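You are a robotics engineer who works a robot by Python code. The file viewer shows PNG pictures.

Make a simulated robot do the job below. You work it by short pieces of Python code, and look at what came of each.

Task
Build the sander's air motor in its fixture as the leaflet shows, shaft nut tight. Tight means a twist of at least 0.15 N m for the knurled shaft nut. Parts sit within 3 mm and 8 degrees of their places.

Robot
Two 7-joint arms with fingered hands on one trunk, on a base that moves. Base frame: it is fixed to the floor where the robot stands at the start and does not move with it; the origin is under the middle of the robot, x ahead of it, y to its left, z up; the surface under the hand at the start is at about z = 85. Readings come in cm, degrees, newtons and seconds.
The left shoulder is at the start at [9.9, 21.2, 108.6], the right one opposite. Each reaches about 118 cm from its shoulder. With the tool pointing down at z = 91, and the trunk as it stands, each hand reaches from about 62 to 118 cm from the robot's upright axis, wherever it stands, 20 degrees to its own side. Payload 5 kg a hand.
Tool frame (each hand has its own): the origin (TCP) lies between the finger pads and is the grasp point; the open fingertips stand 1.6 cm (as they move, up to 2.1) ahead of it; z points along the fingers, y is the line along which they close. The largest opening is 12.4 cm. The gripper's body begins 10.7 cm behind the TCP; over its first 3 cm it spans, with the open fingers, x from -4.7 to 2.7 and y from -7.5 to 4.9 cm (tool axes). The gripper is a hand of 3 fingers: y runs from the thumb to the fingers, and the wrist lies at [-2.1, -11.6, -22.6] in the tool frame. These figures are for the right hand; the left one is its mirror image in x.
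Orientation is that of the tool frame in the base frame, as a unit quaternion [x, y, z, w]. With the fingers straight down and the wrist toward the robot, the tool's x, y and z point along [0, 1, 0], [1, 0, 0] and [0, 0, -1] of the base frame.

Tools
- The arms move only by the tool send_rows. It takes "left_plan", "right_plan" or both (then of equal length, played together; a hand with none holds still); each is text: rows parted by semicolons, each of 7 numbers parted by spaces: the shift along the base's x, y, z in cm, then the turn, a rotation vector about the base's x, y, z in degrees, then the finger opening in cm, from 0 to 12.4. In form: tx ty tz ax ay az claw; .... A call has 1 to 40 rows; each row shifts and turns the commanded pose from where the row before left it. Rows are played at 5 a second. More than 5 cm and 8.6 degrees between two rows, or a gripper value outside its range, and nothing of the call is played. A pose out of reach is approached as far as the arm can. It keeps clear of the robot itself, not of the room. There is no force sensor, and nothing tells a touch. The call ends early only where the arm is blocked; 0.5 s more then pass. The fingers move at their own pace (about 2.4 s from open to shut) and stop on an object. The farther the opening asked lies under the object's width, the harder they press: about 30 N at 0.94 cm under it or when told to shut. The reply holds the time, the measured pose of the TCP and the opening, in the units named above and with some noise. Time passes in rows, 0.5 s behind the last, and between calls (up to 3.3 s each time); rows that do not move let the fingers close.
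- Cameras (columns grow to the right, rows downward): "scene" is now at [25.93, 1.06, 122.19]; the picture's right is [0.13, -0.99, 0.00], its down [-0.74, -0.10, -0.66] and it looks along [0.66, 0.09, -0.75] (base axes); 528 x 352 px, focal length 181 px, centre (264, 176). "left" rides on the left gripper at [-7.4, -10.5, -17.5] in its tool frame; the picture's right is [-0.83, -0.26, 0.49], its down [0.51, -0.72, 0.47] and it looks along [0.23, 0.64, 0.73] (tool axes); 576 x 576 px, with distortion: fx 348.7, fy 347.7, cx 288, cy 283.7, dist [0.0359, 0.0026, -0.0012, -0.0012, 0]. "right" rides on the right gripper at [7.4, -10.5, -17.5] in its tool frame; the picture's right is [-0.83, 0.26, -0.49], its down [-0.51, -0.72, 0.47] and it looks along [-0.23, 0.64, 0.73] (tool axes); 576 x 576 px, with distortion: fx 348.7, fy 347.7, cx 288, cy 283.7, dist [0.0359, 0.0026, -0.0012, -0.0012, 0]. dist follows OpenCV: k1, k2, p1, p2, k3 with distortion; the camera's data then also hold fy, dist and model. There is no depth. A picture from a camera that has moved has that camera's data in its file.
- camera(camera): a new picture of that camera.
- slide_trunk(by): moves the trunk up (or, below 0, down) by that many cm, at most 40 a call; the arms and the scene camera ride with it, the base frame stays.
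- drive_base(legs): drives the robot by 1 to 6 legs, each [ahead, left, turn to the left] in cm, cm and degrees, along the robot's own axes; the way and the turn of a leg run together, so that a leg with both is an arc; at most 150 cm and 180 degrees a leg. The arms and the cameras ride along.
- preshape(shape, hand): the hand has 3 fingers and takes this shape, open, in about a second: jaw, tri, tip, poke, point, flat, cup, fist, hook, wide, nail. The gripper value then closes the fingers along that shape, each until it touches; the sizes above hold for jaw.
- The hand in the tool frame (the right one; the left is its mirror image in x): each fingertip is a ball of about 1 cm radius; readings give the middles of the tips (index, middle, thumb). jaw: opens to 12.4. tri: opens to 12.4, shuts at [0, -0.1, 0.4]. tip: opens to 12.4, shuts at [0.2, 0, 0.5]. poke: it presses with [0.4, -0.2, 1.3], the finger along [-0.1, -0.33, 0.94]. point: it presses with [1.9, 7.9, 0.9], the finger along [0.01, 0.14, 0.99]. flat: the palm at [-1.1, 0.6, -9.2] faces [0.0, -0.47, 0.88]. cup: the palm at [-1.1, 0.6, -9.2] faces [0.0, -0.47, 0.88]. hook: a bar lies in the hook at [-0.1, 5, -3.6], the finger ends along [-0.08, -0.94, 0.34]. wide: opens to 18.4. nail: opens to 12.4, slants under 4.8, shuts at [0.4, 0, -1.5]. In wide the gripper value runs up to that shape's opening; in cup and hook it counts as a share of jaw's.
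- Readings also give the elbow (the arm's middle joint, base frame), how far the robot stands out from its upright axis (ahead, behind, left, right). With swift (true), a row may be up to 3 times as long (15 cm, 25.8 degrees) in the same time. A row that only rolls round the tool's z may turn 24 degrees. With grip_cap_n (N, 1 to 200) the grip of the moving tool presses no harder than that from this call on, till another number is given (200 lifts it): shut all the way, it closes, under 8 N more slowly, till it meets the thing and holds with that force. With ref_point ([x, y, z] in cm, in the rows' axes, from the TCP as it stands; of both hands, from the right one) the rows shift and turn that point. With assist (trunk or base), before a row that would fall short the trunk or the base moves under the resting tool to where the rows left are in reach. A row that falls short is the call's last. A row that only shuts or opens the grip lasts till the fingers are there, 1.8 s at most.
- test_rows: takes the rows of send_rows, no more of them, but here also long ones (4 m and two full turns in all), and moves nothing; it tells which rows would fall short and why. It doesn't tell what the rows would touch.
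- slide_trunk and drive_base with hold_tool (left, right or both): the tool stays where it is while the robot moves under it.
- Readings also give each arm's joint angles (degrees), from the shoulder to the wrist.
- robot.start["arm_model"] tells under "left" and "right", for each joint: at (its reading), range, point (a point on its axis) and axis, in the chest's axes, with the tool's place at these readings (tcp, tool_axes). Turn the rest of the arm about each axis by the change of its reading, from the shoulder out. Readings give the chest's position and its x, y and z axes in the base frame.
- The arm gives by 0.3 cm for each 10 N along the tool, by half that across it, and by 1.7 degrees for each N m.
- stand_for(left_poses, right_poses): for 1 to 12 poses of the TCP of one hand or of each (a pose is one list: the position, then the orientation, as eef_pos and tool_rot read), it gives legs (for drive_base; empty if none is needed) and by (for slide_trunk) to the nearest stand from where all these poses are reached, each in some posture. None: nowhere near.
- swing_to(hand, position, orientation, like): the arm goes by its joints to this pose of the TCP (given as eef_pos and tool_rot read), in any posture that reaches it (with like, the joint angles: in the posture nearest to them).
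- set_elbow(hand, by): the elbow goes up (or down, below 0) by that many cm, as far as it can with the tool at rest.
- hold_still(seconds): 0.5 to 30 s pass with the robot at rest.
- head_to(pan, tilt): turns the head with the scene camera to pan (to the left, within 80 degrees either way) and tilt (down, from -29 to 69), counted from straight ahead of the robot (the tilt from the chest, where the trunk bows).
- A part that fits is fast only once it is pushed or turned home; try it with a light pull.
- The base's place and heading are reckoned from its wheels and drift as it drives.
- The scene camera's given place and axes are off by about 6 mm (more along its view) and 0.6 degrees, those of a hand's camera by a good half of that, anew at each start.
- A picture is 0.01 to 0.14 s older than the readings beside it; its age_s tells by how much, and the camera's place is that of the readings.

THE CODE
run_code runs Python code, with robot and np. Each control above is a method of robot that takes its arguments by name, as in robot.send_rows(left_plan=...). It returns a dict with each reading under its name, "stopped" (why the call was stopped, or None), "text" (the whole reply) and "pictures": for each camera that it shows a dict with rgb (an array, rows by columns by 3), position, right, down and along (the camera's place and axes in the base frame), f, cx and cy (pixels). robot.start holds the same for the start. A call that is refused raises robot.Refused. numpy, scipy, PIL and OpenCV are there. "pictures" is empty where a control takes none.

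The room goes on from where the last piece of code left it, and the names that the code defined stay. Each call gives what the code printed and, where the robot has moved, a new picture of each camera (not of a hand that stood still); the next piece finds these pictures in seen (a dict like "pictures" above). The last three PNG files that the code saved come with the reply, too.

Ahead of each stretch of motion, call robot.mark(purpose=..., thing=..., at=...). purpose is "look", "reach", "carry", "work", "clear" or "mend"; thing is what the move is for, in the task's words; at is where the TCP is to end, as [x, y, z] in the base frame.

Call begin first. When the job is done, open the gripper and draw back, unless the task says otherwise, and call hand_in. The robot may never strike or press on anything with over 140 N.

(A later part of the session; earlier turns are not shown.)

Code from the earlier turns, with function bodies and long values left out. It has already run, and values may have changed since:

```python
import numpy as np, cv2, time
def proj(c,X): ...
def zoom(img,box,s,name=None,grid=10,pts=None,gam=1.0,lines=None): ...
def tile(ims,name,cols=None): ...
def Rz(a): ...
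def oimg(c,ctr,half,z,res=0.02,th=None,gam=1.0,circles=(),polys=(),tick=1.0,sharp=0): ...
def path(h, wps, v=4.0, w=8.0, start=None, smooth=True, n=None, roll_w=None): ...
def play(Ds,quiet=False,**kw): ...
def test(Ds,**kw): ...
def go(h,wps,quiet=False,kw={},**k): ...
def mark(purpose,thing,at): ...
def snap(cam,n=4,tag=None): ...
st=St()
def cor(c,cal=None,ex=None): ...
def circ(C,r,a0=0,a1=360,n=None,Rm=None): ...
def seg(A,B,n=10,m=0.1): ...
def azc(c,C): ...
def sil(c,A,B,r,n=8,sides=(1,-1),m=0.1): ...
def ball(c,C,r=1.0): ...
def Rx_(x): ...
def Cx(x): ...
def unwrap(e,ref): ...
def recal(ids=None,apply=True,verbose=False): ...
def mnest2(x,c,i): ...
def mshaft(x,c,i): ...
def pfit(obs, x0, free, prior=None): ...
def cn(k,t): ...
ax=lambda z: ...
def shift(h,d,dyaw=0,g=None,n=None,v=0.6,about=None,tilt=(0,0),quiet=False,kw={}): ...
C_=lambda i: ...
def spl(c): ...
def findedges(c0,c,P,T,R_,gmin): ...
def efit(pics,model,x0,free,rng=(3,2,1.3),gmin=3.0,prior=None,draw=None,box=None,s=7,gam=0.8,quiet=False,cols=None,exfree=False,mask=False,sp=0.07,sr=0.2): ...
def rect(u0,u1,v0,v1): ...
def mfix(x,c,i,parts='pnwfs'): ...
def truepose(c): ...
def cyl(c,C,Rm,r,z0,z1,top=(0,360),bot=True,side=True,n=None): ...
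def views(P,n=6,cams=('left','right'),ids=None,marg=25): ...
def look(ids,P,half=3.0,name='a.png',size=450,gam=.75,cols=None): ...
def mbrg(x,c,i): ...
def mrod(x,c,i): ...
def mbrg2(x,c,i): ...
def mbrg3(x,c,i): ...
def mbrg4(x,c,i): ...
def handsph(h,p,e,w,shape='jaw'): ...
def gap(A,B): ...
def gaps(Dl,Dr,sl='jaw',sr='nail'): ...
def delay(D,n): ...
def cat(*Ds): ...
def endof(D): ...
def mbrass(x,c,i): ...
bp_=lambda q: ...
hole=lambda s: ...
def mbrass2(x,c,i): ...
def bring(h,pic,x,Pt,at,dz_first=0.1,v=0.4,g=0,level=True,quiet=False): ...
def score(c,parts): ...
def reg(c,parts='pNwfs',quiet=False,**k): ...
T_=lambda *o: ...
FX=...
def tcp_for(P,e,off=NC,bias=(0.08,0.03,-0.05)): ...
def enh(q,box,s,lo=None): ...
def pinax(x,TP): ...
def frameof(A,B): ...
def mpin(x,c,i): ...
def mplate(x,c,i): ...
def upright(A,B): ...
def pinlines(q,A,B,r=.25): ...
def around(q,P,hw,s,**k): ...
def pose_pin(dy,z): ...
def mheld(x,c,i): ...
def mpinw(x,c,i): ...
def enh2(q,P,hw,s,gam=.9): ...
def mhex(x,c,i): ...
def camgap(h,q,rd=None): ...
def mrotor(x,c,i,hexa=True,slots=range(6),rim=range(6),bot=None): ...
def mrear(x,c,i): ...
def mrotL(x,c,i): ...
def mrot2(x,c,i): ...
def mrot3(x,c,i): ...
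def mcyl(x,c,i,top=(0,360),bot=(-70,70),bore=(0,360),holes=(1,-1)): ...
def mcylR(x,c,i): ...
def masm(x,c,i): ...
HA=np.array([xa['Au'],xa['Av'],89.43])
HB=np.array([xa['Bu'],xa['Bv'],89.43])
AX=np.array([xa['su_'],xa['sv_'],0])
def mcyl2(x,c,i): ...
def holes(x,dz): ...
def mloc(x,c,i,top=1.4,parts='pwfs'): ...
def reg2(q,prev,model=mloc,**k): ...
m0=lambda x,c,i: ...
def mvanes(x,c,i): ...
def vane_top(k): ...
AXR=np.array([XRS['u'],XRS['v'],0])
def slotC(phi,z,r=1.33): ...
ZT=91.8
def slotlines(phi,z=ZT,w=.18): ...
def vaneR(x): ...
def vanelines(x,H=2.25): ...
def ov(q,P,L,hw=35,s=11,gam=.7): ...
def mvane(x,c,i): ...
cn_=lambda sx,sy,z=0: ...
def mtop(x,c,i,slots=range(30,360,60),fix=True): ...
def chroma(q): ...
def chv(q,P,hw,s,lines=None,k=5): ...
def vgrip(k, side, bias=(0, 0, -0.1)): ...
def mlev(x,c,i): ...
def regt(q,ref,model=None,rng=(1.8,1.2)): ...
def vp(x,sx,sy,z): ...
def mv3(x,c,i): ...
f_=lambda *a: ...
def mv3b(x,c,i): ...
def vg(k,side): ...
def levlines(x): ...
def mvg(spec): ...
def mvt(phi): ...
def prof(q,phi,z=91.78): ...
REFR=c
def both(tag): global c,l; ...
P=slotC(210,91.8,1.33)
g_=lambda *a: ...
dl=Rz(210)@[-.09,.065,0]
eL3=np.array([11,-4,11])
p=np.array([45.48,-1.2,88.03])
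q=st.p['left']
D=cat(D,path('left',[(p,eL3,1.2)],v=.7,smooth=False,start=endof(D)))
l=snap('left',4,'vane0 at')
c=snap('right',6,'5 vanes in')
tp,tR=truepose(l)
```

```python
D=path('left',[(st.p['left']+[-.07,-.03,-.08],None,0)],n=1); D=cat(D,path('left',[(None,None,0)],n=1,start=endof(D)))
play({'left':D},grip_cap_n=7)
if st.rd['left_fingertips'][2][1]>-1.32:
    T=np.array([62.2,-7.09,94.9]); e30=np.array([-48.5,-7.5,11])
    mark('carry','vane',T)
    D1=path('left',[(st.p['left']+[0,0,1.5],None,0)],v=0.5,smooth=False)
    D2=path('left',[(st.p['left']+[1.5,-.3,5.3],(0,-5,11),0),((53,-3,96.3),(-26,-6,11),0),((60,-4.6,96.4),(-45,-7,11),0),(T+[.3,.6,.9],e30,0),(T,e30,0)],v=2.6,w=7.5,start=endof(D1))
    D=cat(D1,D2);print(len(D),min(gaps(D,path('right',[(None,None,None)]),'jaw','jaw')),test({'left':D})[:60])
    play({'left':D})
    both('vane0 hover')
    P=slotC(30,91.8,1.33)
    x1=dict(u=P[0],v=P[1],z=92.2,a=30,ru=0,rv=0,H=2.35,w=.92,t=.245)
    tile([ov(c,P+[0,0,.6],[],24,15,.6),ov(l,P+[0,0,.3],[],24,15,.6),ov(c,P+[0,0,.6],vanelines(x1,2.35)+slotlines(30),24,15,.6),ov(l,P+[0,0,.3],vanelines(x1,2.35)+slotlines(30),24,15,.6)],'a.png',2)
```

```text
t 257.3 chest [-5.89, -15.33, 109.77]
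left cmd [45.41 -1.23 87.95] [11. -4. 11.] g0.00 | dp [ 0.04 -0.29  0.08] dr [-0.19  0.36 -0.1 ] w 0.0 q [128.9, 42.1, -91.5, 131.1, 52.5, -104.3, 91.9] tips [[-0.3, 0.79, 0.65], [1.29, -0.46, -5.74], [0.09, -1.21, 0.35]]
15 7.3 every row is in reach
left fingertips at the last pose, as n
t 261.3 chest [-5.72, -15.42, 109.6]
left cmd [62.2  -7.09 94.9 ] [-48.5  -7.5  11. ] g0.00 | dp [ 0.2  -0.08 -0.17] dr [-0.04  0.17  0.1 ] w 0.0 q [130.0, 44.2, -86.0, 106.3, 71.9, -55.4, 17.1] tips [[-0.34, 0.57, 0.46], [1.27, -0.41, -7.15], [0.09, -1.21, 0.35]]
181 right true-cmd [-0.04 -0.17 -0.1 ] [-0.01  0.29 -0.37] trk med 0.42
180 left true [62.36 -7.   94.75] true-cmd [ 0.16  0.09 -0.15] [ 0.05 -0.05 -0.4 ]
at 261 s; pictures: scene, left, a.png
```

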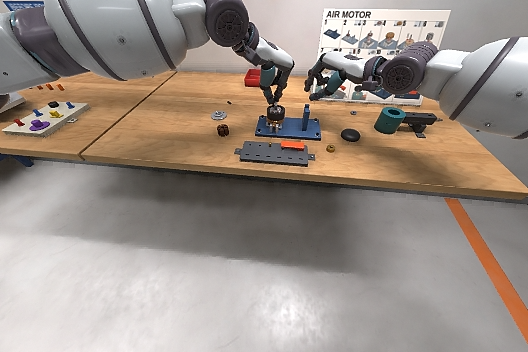

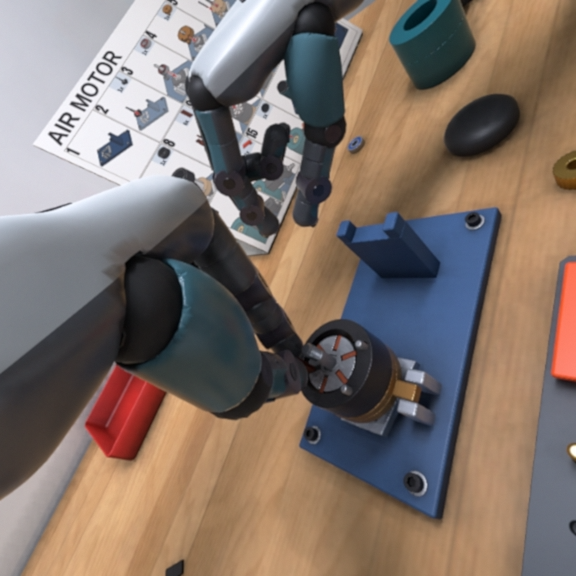

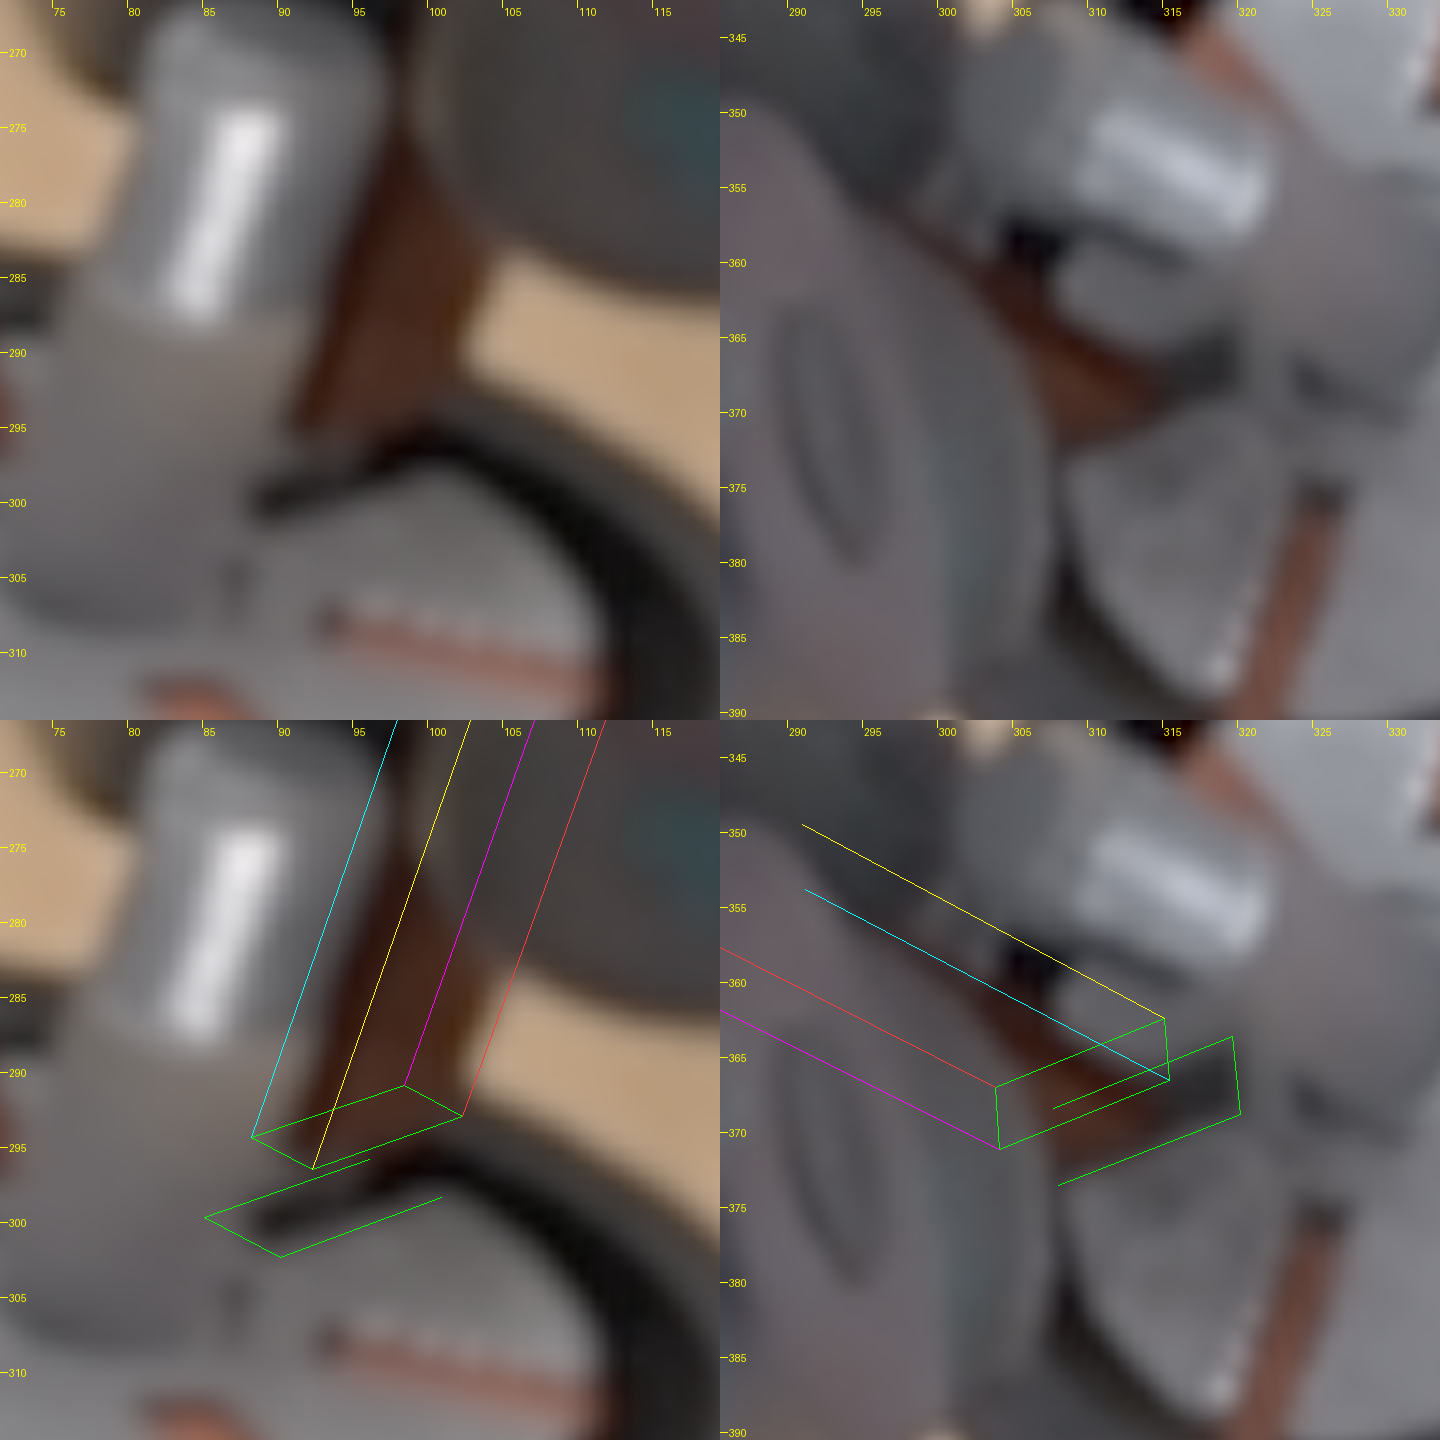

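```python
x0=pfit([(c,g_(1,-1,0),(100.5,294.2)),(c,g_(-1,-1,0),(91.2,296.6)),(l,g_(-1,-1,0),(314.6,367)),(l,g_(-1,1,0),(315,370))],x1,['u','v','z','a'],prior=dict(a=4))
sp30={'right':[((1,-1,0),(-1,-1,0),9),((1,-1,0),(1,-1,.85),8)],'left':[((-1,-1,0),(-1,-1,1.8),14),((-1,1,0),(.2,1,0),6),((-1,-1,0),(-1,1,0),3)]}
x=efit([c,l],mvg(sp30),x0,['u','v','z','a','ru','rv'],rng=(1.5,1.1),prior=dict(ru=3,rv=3,a=4),draw='b.png',box=22,s=16,gam=.55,gmin=1.5)
print(Rz(-30)@(Cx(x0)-AXR),Rz(-30)@(Cx(x)-AXR), truepose(l)[1].T@(Cx(x)-truepose(l)[0]),Rz(-30)@vaneR(x)[:,2])
tile([chv(c,P+[0,0,.6],22,16,vanelines(x),k=9),chv(l,P+[0,0,.6],22,16,vanelines(x),k=9)],'a.png')
```

```text
pfit u=62.315 v=-7.029 z=92.010 a=30.503 res [ 0.4 -0.7 -0.   0.4  0.3 -0.2  0.2  0.4]
u=62.346(0.02) v=-7.019(0.02) z=91.944(0.02) a=31.740(2.21) ru=2.932(0.78) rv=0.429(2.08) | n [(17, 17), (22, 23)] med 0.14 
[ 1.51  0.16 92.01] [ 1.54  0.15 91.94] [-0.53 -0.37  2.73] [-0.02 -0.05  1.  ]
at 261 s; pictures: b.png, a.png
```

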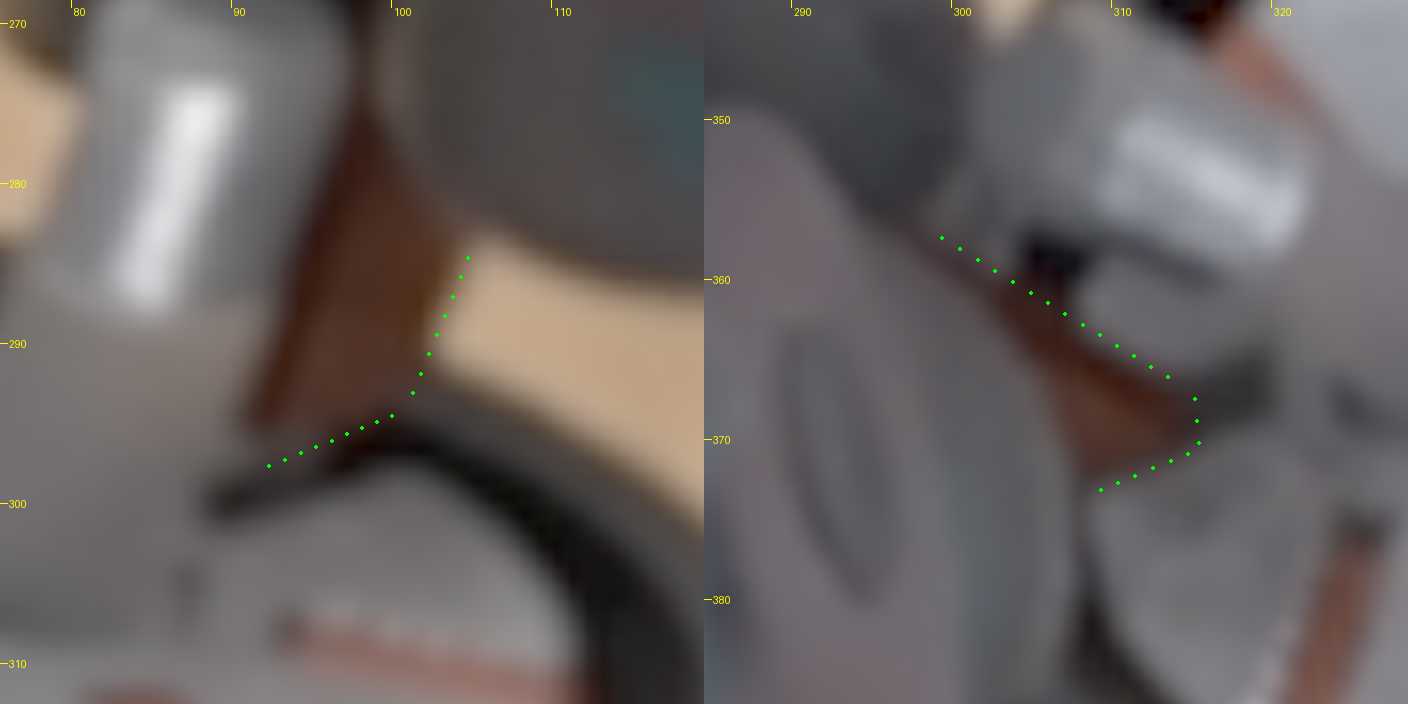

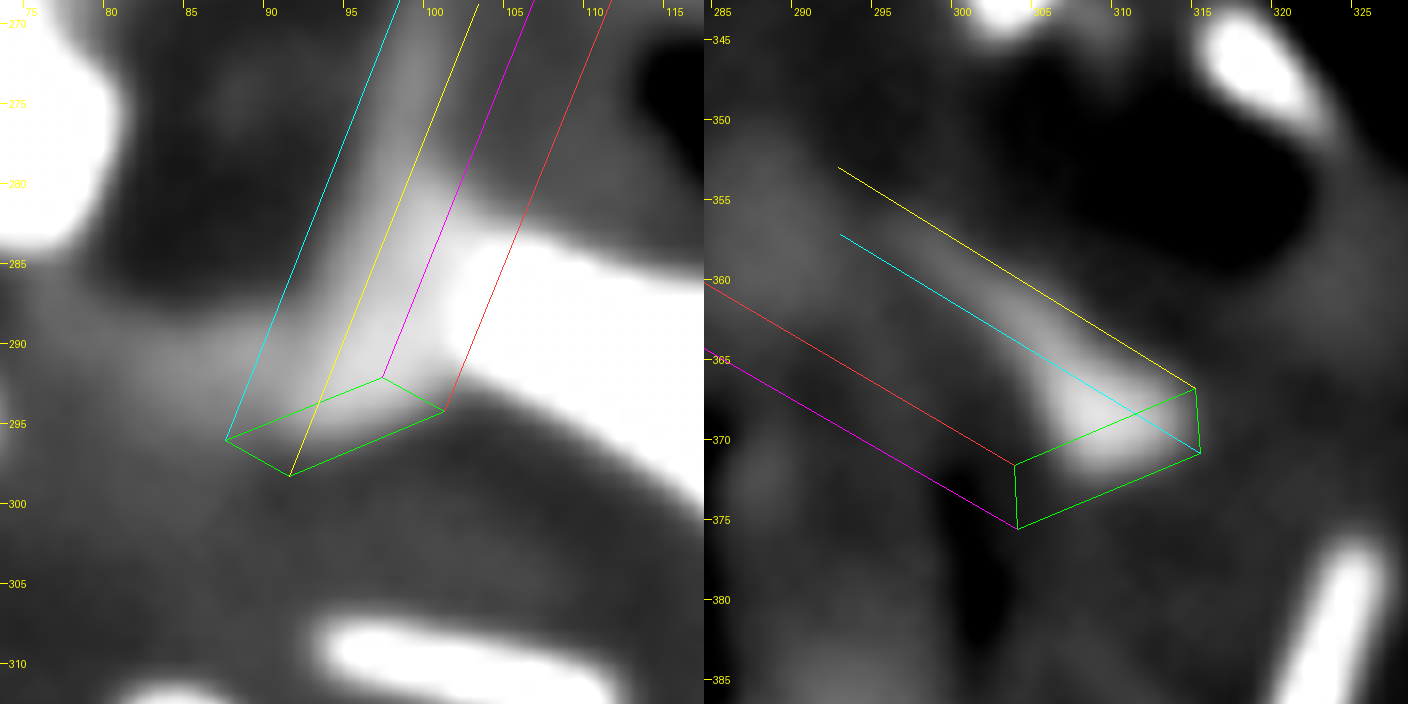

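```python
p=st.p['left'].copy(); dl=Rz(30)@[-.14,-.165,0]
D=path('left',[(p+dl,None,0)],n=2,smooth=False)
D=cat(D,path('left',[(p+dl+[0,0,-.8],None,0)],n=4,smooth=False,start=endof(D)))
play({'left':D})
both('vane0 in')
tile([ov(c,P+[0,0,1.0],[],28,13,.6),ov(l,P+[0,0,.6],slotlines(30),24,15,.55),ov(st.pics[181],P+[0,0,1.0],[],28,13,.6),ov(l,P+[0,0,.6],[],24,15,.55)],'a.png',2)
```

```text
t 263.5 chest [-5.72, -15.42, 109.6]
left cmd [62.16 -7.3  94.1 ] [-48.5  -7.5  11. ] g0.00 | dp [ 0.4  -0.04 -0.12] dr [0.07 0.19 0.11] w 0.0 q [129.3, 44.0, -86.1, 106.3, 71.0, -55.0, 17.5] tips [[-0.34, 0.57, 0.46], [1.27, -0.41, -7.15], [0.09, -1.21, 0.35]]
183 right true-cmd [-0.06 -0.18 -0.06] [ 0.04  0.34 -0.37] trk med 0.62
182 left true [62.44 -7.22 93.96] true-cmd [ 0.27  0.08 -0.14] [ 0.05 -0.   -0.35]
at 263 s; pictures: scene, left, a.png
```

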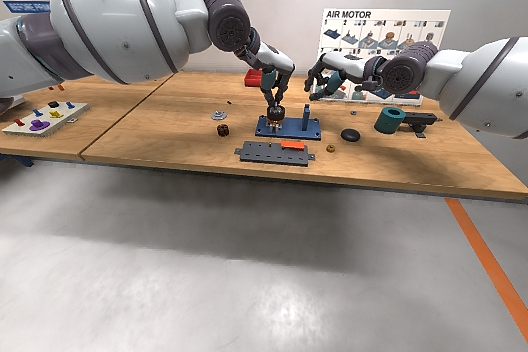

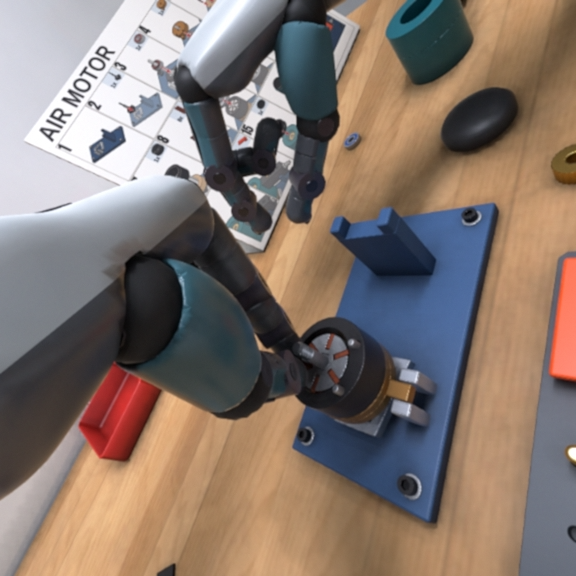

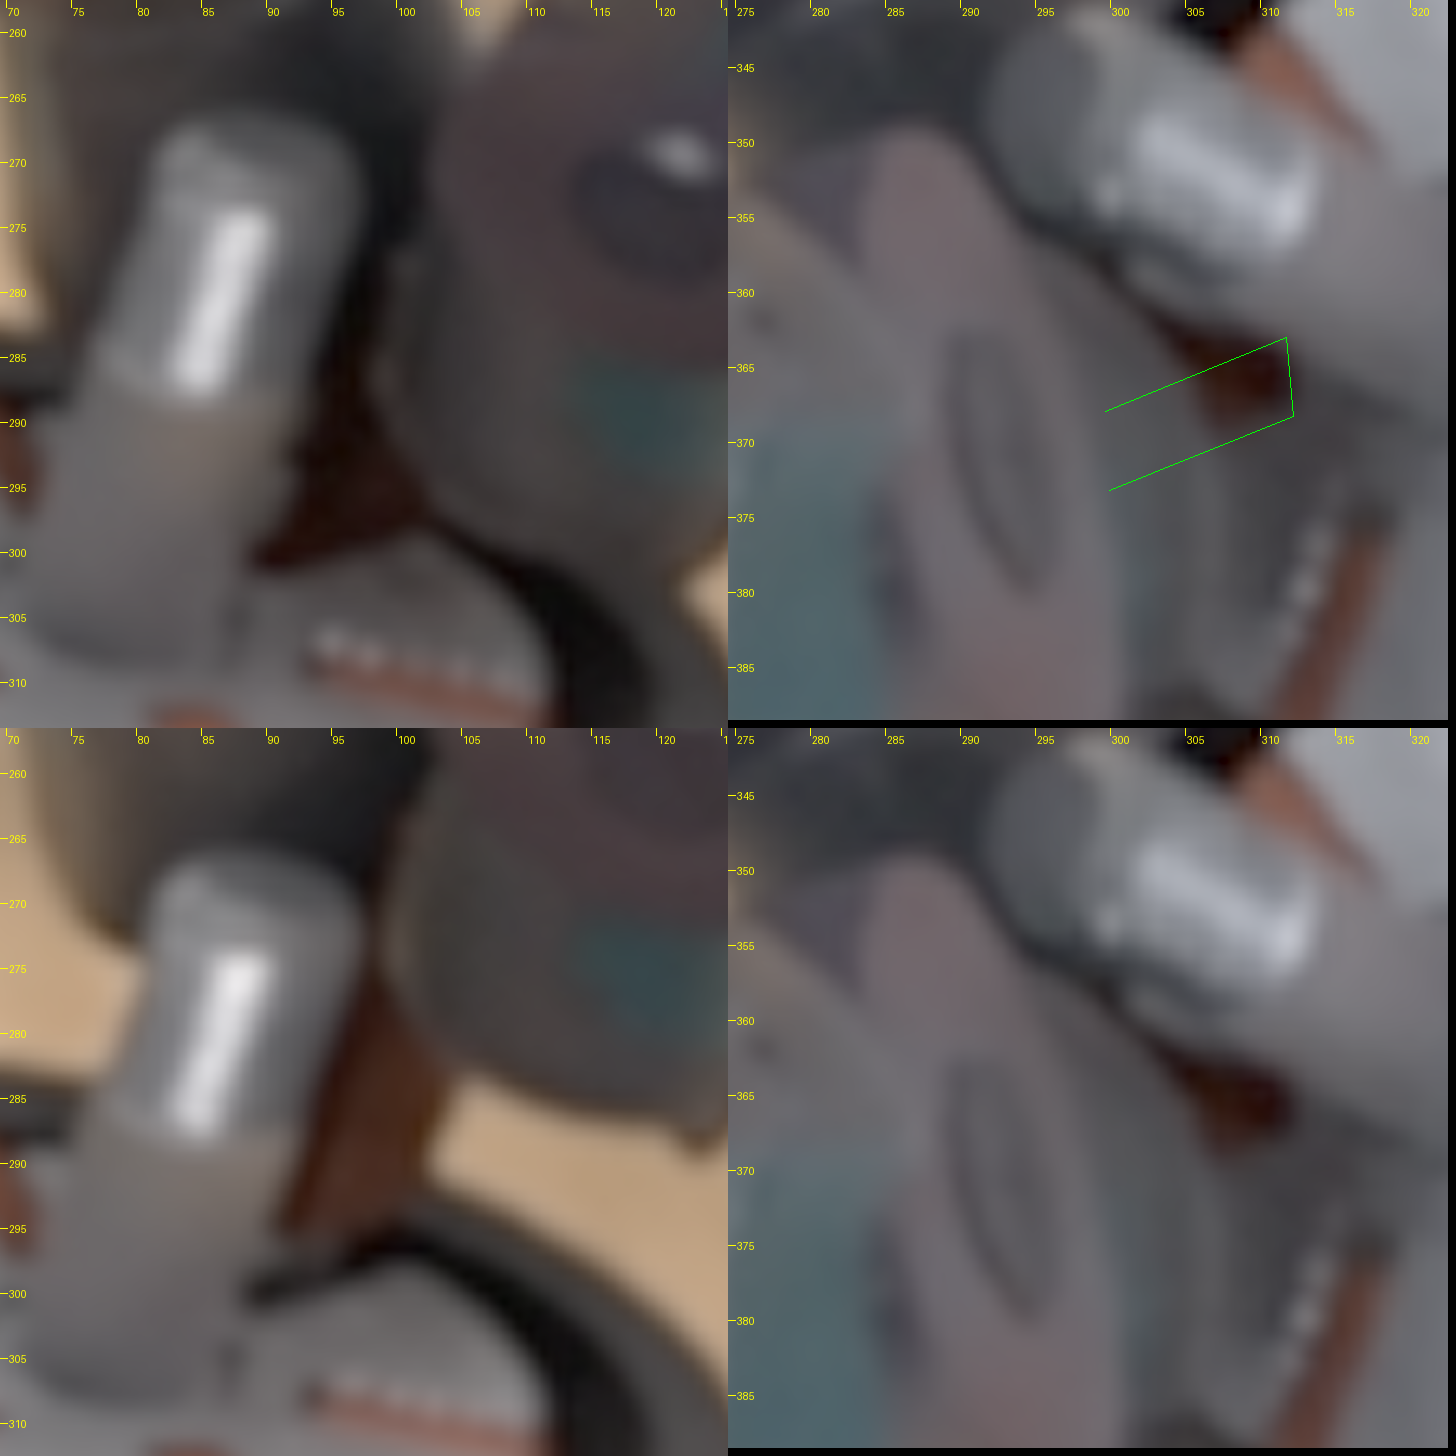

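```python
p=st.p['left']+Rz(30)@[-.14,.03,0]+[0,0,-.33]
D=path('left',[(p,None,0)],n=2,smooth=False)
D=cat(D,path('left',[(None,None,1.1)],n=1,start=endof(D)))
play({'left':D},quiet=True)
both('vane0 released')
for q in (l,c): print([(p,prof(q,p)) for p in (30,90,150,210,270,330)])
tile([ov(c,P+[0,0,.8],[],30,12,.55),ov(l,AXR+[0,0,91.8],[],36,10,.55)],'a.png',2)
```

```text
185 right true-cmd [ 0.06 -0.15 -0.23] [-0.01  0.08 -0.09] trk med 1.01
184 left true [62.29 -7.36 93.7 ] true-cmd [ 0.26 -0.01 -0.07] [ 0.03 -0.01 -0.3 ]
[(30, (np.float64(0.5), np.float64(2.48))), (90, (np.float64(1.08), np.float64(2.48))), (150, (np.float64(0.94), np.float64(1.78))), (210, (np.float64(0.9), np.float64(1.9))), (270, (np.float64(0.82), np.float64(1.76))), (330, (np.float64(0.66), np.float64(1.88)))]
[(30, (np.float64(0.76), np.float64(1.58))), (90, (np.float64(1.02), np.float64(1.72))), (150, (np.float64(0.88), np.float64(1.88))), (210, (np.float64(0.88), np.float64(1.68))), (270, (np.float64(0.9), np.float64(2.04))), (330, (np.float64(0.82), np.float64(1.82)))]
at 265 s; pictures: scene, left, a.png
```

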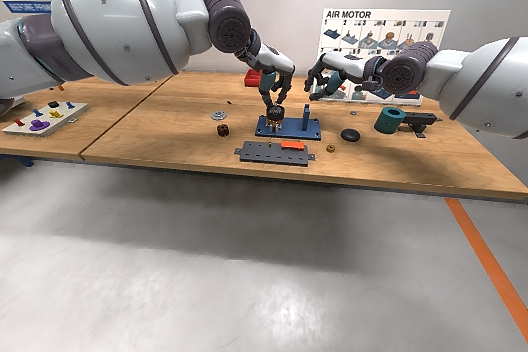

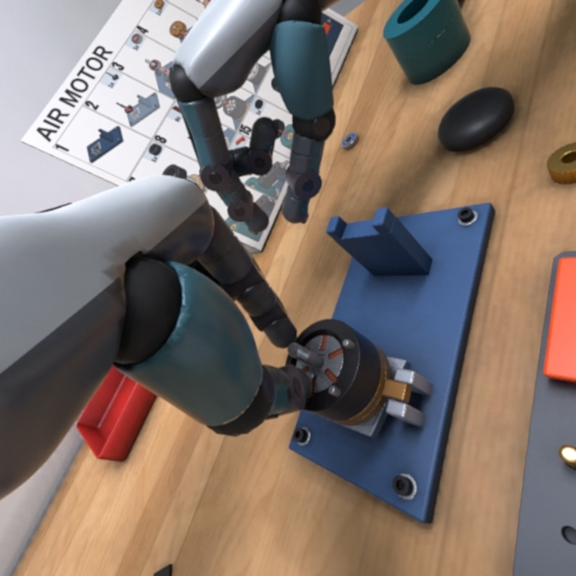

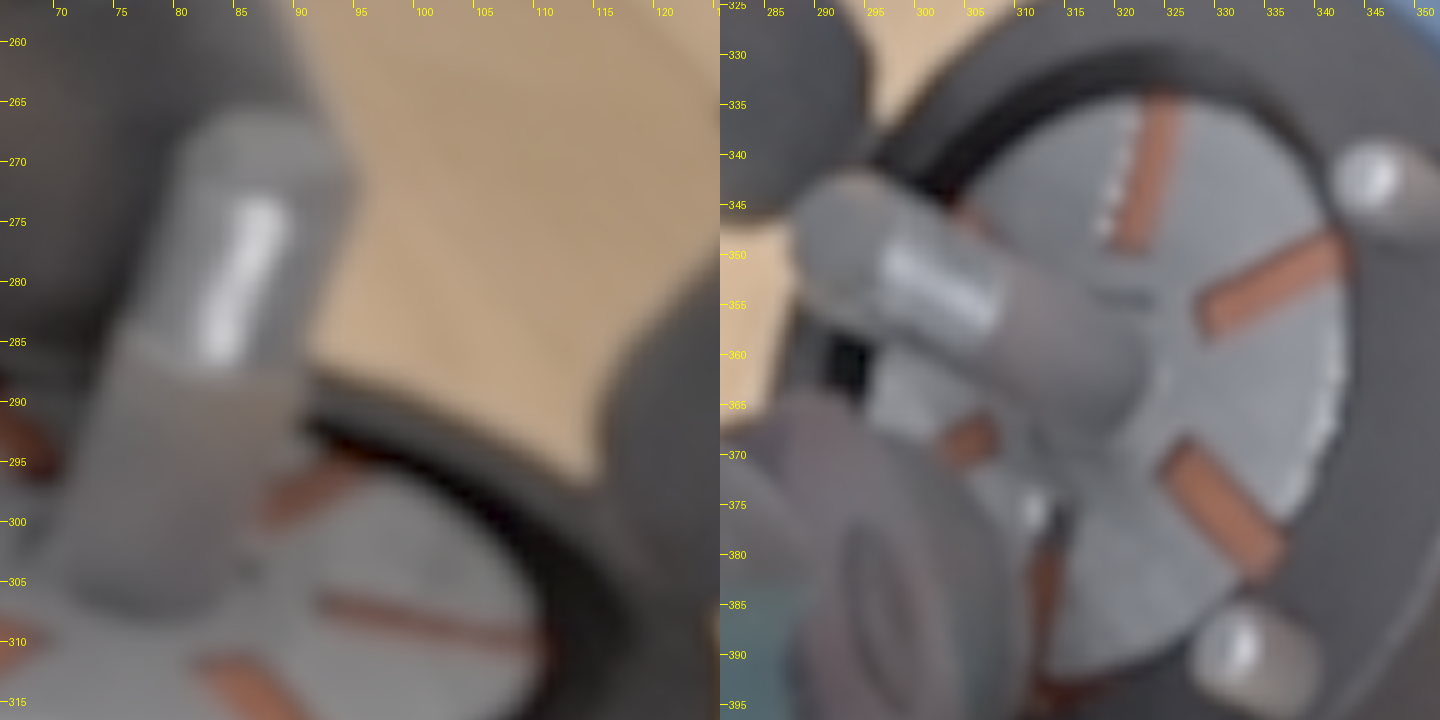

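```python
tp,tR=truepose(l); tips=[tp+tR@np.array(t) for t in st.rd['left_fingertips']]; print(np.array(tips),tips[2]-AXR)
c['ex']=st.pics[183]['ex'].copy(); regt(c,st.pics[183])
cc=cor(c)
tile([around(c,tips[2],50,8,gam=.55,lines=[ball(cc,tips[2],1.1),ball(cc,tips[0],.9)]+[proj(cc,k) for k in slotlines(90)]),around(l,tips[2],50,8,gam=.55,lines=[ball(cor(l),tips[2],1.1),ball(cor(l),tips[0],.9)]+[proj(cor(l),k) for k in slotlines(90)])],'a.png')
```

```text
[[63.3  -8.68 93.25]
 [61.54 -6.36 99.5 ]
 [61.09 -5.83 93.2 ]] [ 0.    2.09 93.2 ]
185 right true-cmd [-0.12 -0.21 -0.09] [ 0.03 -0.1  -0.5 ] trk med 0.57
at 265 s; pictures: a.png
```

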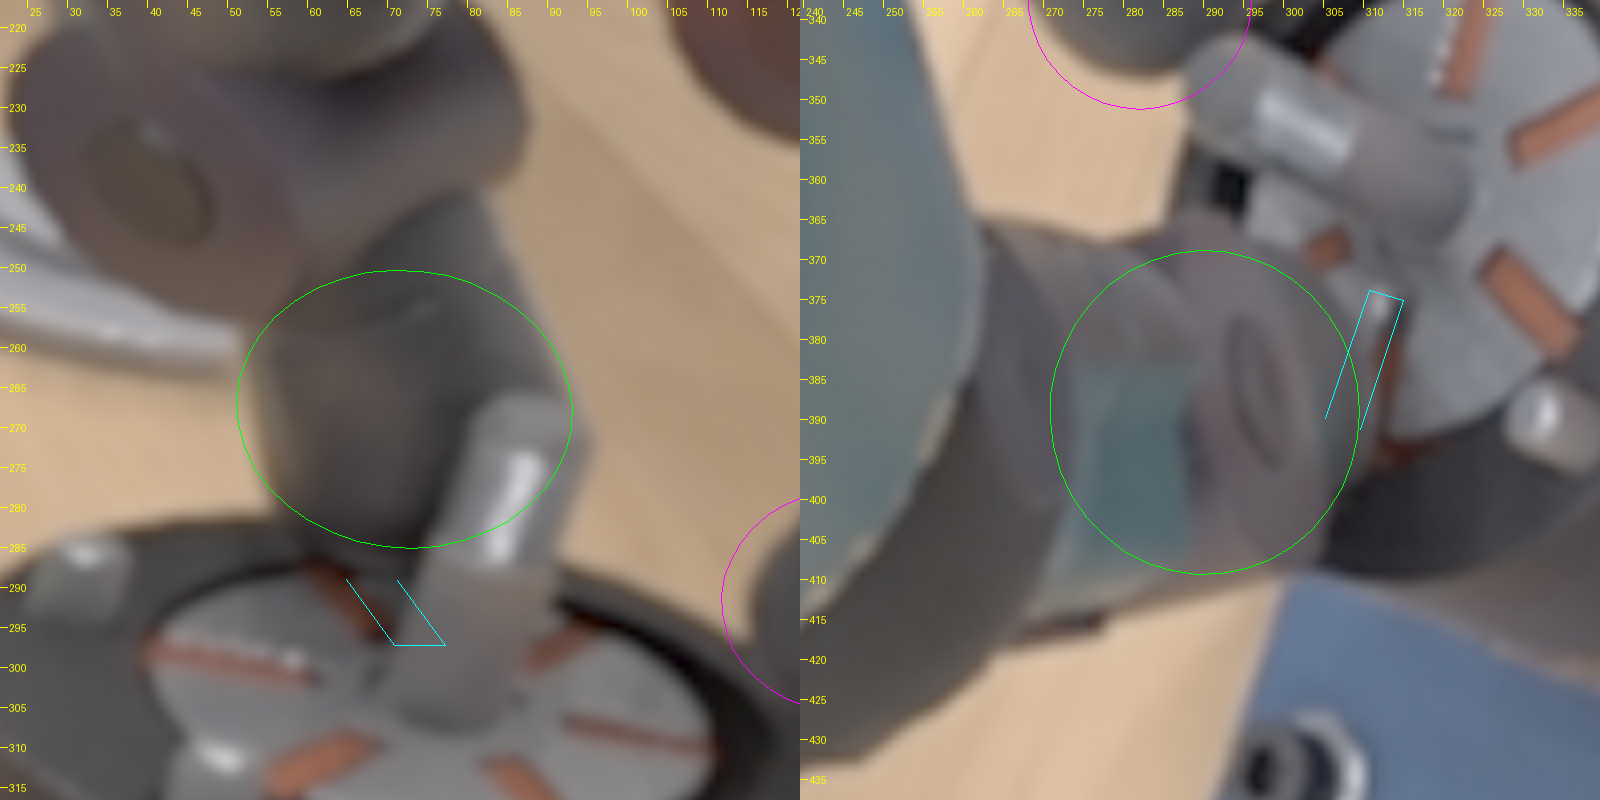

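```python
def mrot(x,c,i):
    E=[];A=np.array([x['u'],x['v'],0])
    for p in x['ps'][i]:
        for s in (-1,1): E.append(seg(A+Rz(p+x['a'])@[.95,s*.15,ZT-.02],A+Rz(p+x['a'])@[1.72,s*.15,ZT-.02],7,.05))
    for p in range(30,360,60): E.append(circ(A+[0,0,ZT],1.804,p+x['a']+9,p+x['a']+51,8))
    return E
def mcy(x,c,i):
    E=m0(x,c,i)
    E+=[circ(AX+[0,.03,91.84],2.885,0,360,48)]
    for H in (HA,HB): E+=sil(c,np.r_[H[:2],91.86],np.r_[H[:2],92.25],.25,4)
    return E
for i in (182,183,184,185):
    q=st.pics[i]; efit([q],mcy,{},[],exfree=True,mask=True,rng=(3,2,1.3),sp=.12,quiet=True); a,b=truepose(q); print(i,a-q['cp'])
for ids in ((182,183),(184,185)):
    for a0 in (0,7):
        xr=efit([st.pics[i] for i in ids],mrot,dict(u=AXR[0],v=AXR[1],a=a0,ps=[(90,150,210,270),(150,210,270,330)]),['u','v','a'],rng=(2.5,1.6,1.1),draw='b.png',box=40,s=9,gam=.6)
tile([oimg(cor(st.pics[i]),AXR,3.2,91.8,res=.01,gam=.6,tick=1) for i in (182,184)],'a.png')
```

```text
182 [ 0.27  0.06 -0.16]
183 [-0.1  -0.21 -0.02]
184 [ 0.24 -0.02 -0.03]
185 [-0.04 -0.26 -0.15]
u=61.077(0.01) v=-7.967(0.01) a=-1.838(0.26) | n [(97, 104), (48, 104)] med 0.31 
u=61.144(0.01) v=-7.954(0.01) a=1.692(0.28) | n [(85, 104), (68, 104)] med 0.4 
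u=61.040(0.01) v=-7.920(0.01) a=5.652(0.28) | n [(101, 104), (74, 104)] med 0.37 
u=61.029(0.01) v=-7.929(0.01) a=6.511(0.26) | n [(103, 104), (67, 104)] med 0.34
at 265 s; pictures: b.png, a.png
```

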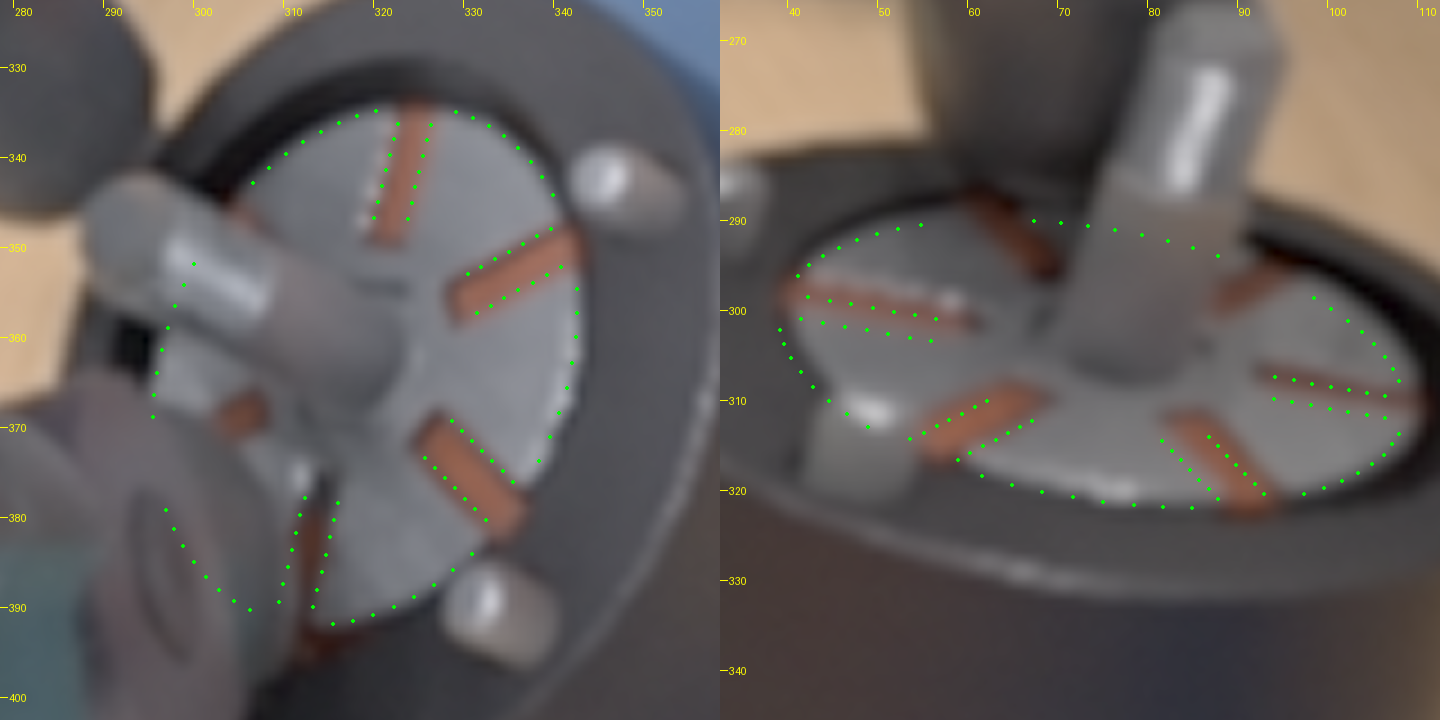

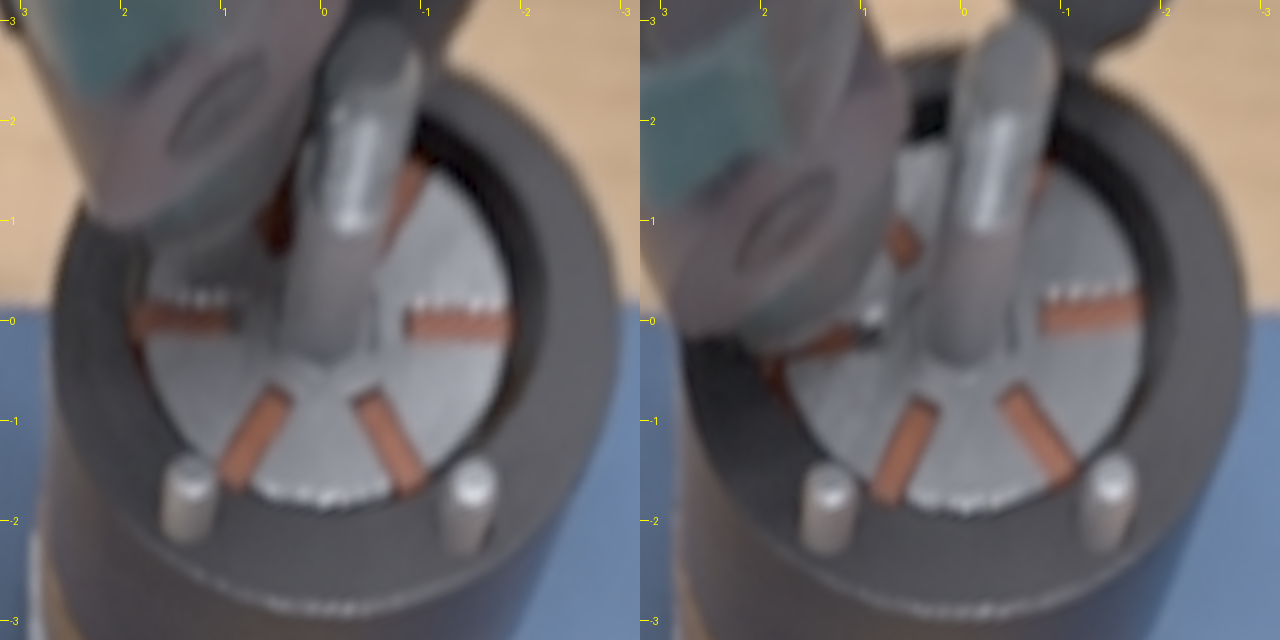

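```python
def mstack(x,c,i):
    Cc=np.array([x['cu'],x['cv'],91.84]);az=azc(c,Cc)
    E=[circ(Cc,2.885,0,360,48),circ(Cc+[.265,0,0],2.11,az+100,az+260,20)]
    B=np.array([x['bu'],x['bv'],88.23]);E+=[circ(B,2.885,az-75,az+75,24)]
    S=np.array([x['su'],x['sv'],0]);E+=sil(c,S+[0,0,93.1],S+[0,0,94.1],.39,8)
    return E+mrot(x,c,i)
def stack(ids,a0=0,draw=None):
    P_=[st.pics[i] for i in ids]
    for q in P_: efit([q],lambda x,c_,i:mfix(x,c_,i,'pNwfs'+('t' if q['ce'][1]>-20 else '')),FX,[],exfree=True,mask=True,rng=(2.5,1.6,1.2),sp=.12,quiet=True)
    x=dict(u=AXR[0],v=AXR[1],a=a0,ps=[(90,150,210,270)]*len(ids),cu=AX[0],cv=AX[1],bu=61.06,bv=-7.9,su=AX[0],sv=AX[1])
    return efit(P_,mstack,x,['u','v','a','cu','cv','bu','bv','su','sv'],rng=(3,2,1.3),mask=True,draw=draw,box=60,s=6,gam=.6)
for ids,a0 in (((154,),0),((163,),0),((178,179),0),((180,181),0),((182,183),0),((184,185),6)):
    print(ids,end=' '); xs_=stack(ids,a0,'b.png' if ids[0]==184 else None)
tile([oimg(cor(st.pics[i]),AXR,3.2,91.8,res=.012,gam=.6,tick=1,circles=[(AXR,1.8),(AXR,2.885),(AXR+[.265,0,0],2.11)]) for i in (157,180,182,184)],'a.png',2)
```

```text
(154,) u=61.122(0.01) v=-7.986(0.01) a=-1.462(0.30) cu=60.985(0.01) cv=-7.948(0.01) bu=60.993(0.01) bv=-7.853(0.01) su=61.477(0.16) sv=-8.734(0.31) | n [(205, 212)] med 0.22 
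(163,) u=61.117(0.01) v=-7.764(0.01) a=0.329(0.31) cu=61.049(0.01) cv=-8.043(0.01) bu=60.978(0.01) bv=-8.019(0.01) su=61.074(0.15) sv=-7.888(0.29) | n [(202, 212)] med 0.22 
(178, 179) u=61.149(0.01) v=-7.845(0.01) a=0.753(0.26) cu=61.028(0.01) cv=-8.050(0.01) bu=60.994(0.01) bv=-8.009(0.01) su=61.039(0.01) sv=-7.973(0.01) | n [(199, 212), (196, 212)] med 0.27 
(180, 181) u=61.106(0.00) v=-7.957(0.01) a=-0.378(0.23) cu=61.014(0.01) cv=-8.086(0.01) bu=61.012(0.01) bv=-8.034(0.01) su=61.098(0.01) sv=-7.975(0.01) | n [(138, 212), (193, 212)] med 0.29 
(182, 183) u=61.117(0.00) v=-7.949(0.01) a=-1.978(0.23) cu=61.012(0.01) cv=-8.068(0.01) bu=61.001(0.01) bv=-8.021(0.01) su=60.745(0.01) sv=-8.573(0.02) | n [(118, 212), (186, 212)] med 0.29 
(184, 185) u=61.074(0.01) v=-7.914(0.01) a=4.480(0.26) cu=60.978(0.01) cv=-7.915(0.01) bu=60.974(0.01) bv=-7.932(0.01) su=61.412(0.16) sv=-7.164(0.30) | n [(105, 212), (180, 212)] med 0.32
at 265 s; pictures: b.png, a.png
```

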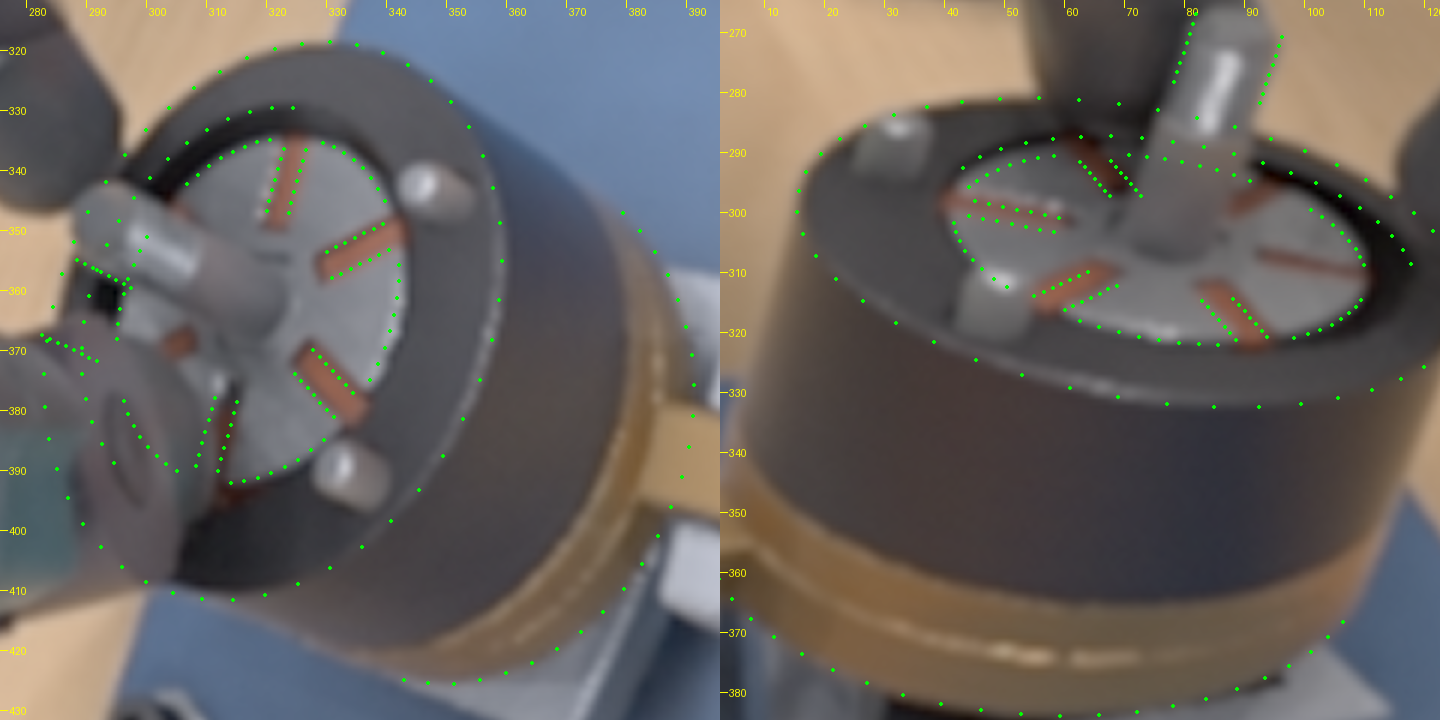

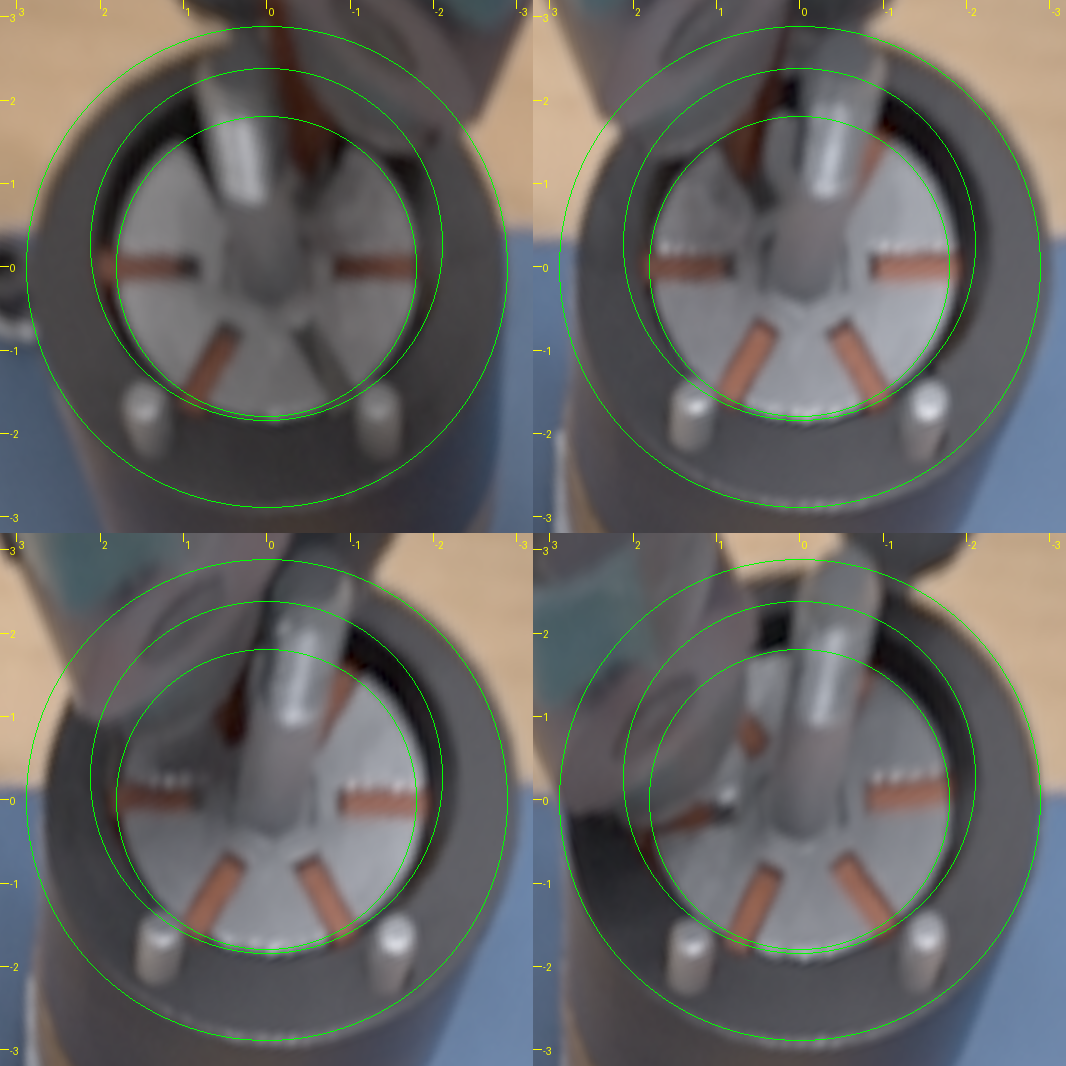

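```python
p=st.p['left'].copy()
mark('mend','vane',p+[.26,-.45,0])
D=path('left',[(p+[.26,-.45,-.03],None,1.1)],n=3,smooth=False)
D=cat(D,path('left',[(None,None,1.1)],n=1,start=endof(D)))
D=cat(D,path('left',[(p+[.26,-.45,1.2],None,1.1)],n=2,smooth=False,start=endof(D)))
play({'left':D})
l=snap('left',5,'after stroke'); c=snap('right',6,'after stroke'); reg(l,'pNwfs'); regt(c,REFR)
xs_=stack((l['id'],c['id']),0)
for q in (l,c): print([(p,prof(q,p)) for p in (30,90,150,210,270,330)])
tile([oimg(cor(q),AXR,3.2,91.78,res=.01,gam=.6,tick=1,circles=[(AXR,1.8),(AXR,2.885),(AXR+[.265,0,0],2.11)]) for q in (l,c)],'a.png',2)
```

```text
t 266.9 chest [-5.71, -15.41, 109.59]
left cmd [62.29 -7.8  94.97] [-48.5  -7.5  11. ] g1.10 | dp [ 0.22 -0.15 -0.15] dr [0.07 0.19 0.11] w 1.1 q [129.6, 43.3, -85.4, 105.9, 71.4, -55.9, 17.6] tips [[-0.24, 1.59, 0.63], [1.27, -0.45, -5.71], [0.05, -1.88, 0.44]]
reg 186 left score 103 true-cmd [ 0.14 -0.03 -0.09] [ 0.1   0.07 -0.17]
187 right true-cmd [-0.08 -0.2  -0.04] [-0.17  0.29 -0.11] trk med 0.81
u=61.077(0.00) v=-7.932(0.01) a=4.590(0.25) cu=60.994(0.01) cv=-7.967(0.01) bu=60.992(0.01) bv=-7.956(0.01) su=60.972(0.01) sv=-8.091(0.01) | n [(126, 212), (194, 212)] med 0.27 
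[(30, (np.float64(0.68), np.float64(2.14))), (90, (np.float64(0.96), np.float64(1.94))), (150, (np.float64(0.88), np.float64(1.82))), (210, (np.float64(0.88), np.float64(1.9))), (270, (np.float64(0.84), np.float64(1.8))), (330, (np.float64(1.26), np.float64(1.86)))]
[(30, (np.float64(0.82), np.float64(1.62))), (90, (np.float64(1.14), np.float64(2.16))), (150, (np.float64(0.94), np.float64(1.92))), (210, (np.float64(0.86), np.float64(1.7))), (270, (np.float64(0.8), np.float64(1.96))), (330, (np.float64(0.82), np.float64(1.84)))]
at 267 s; pictures: scene, left, a.png
```

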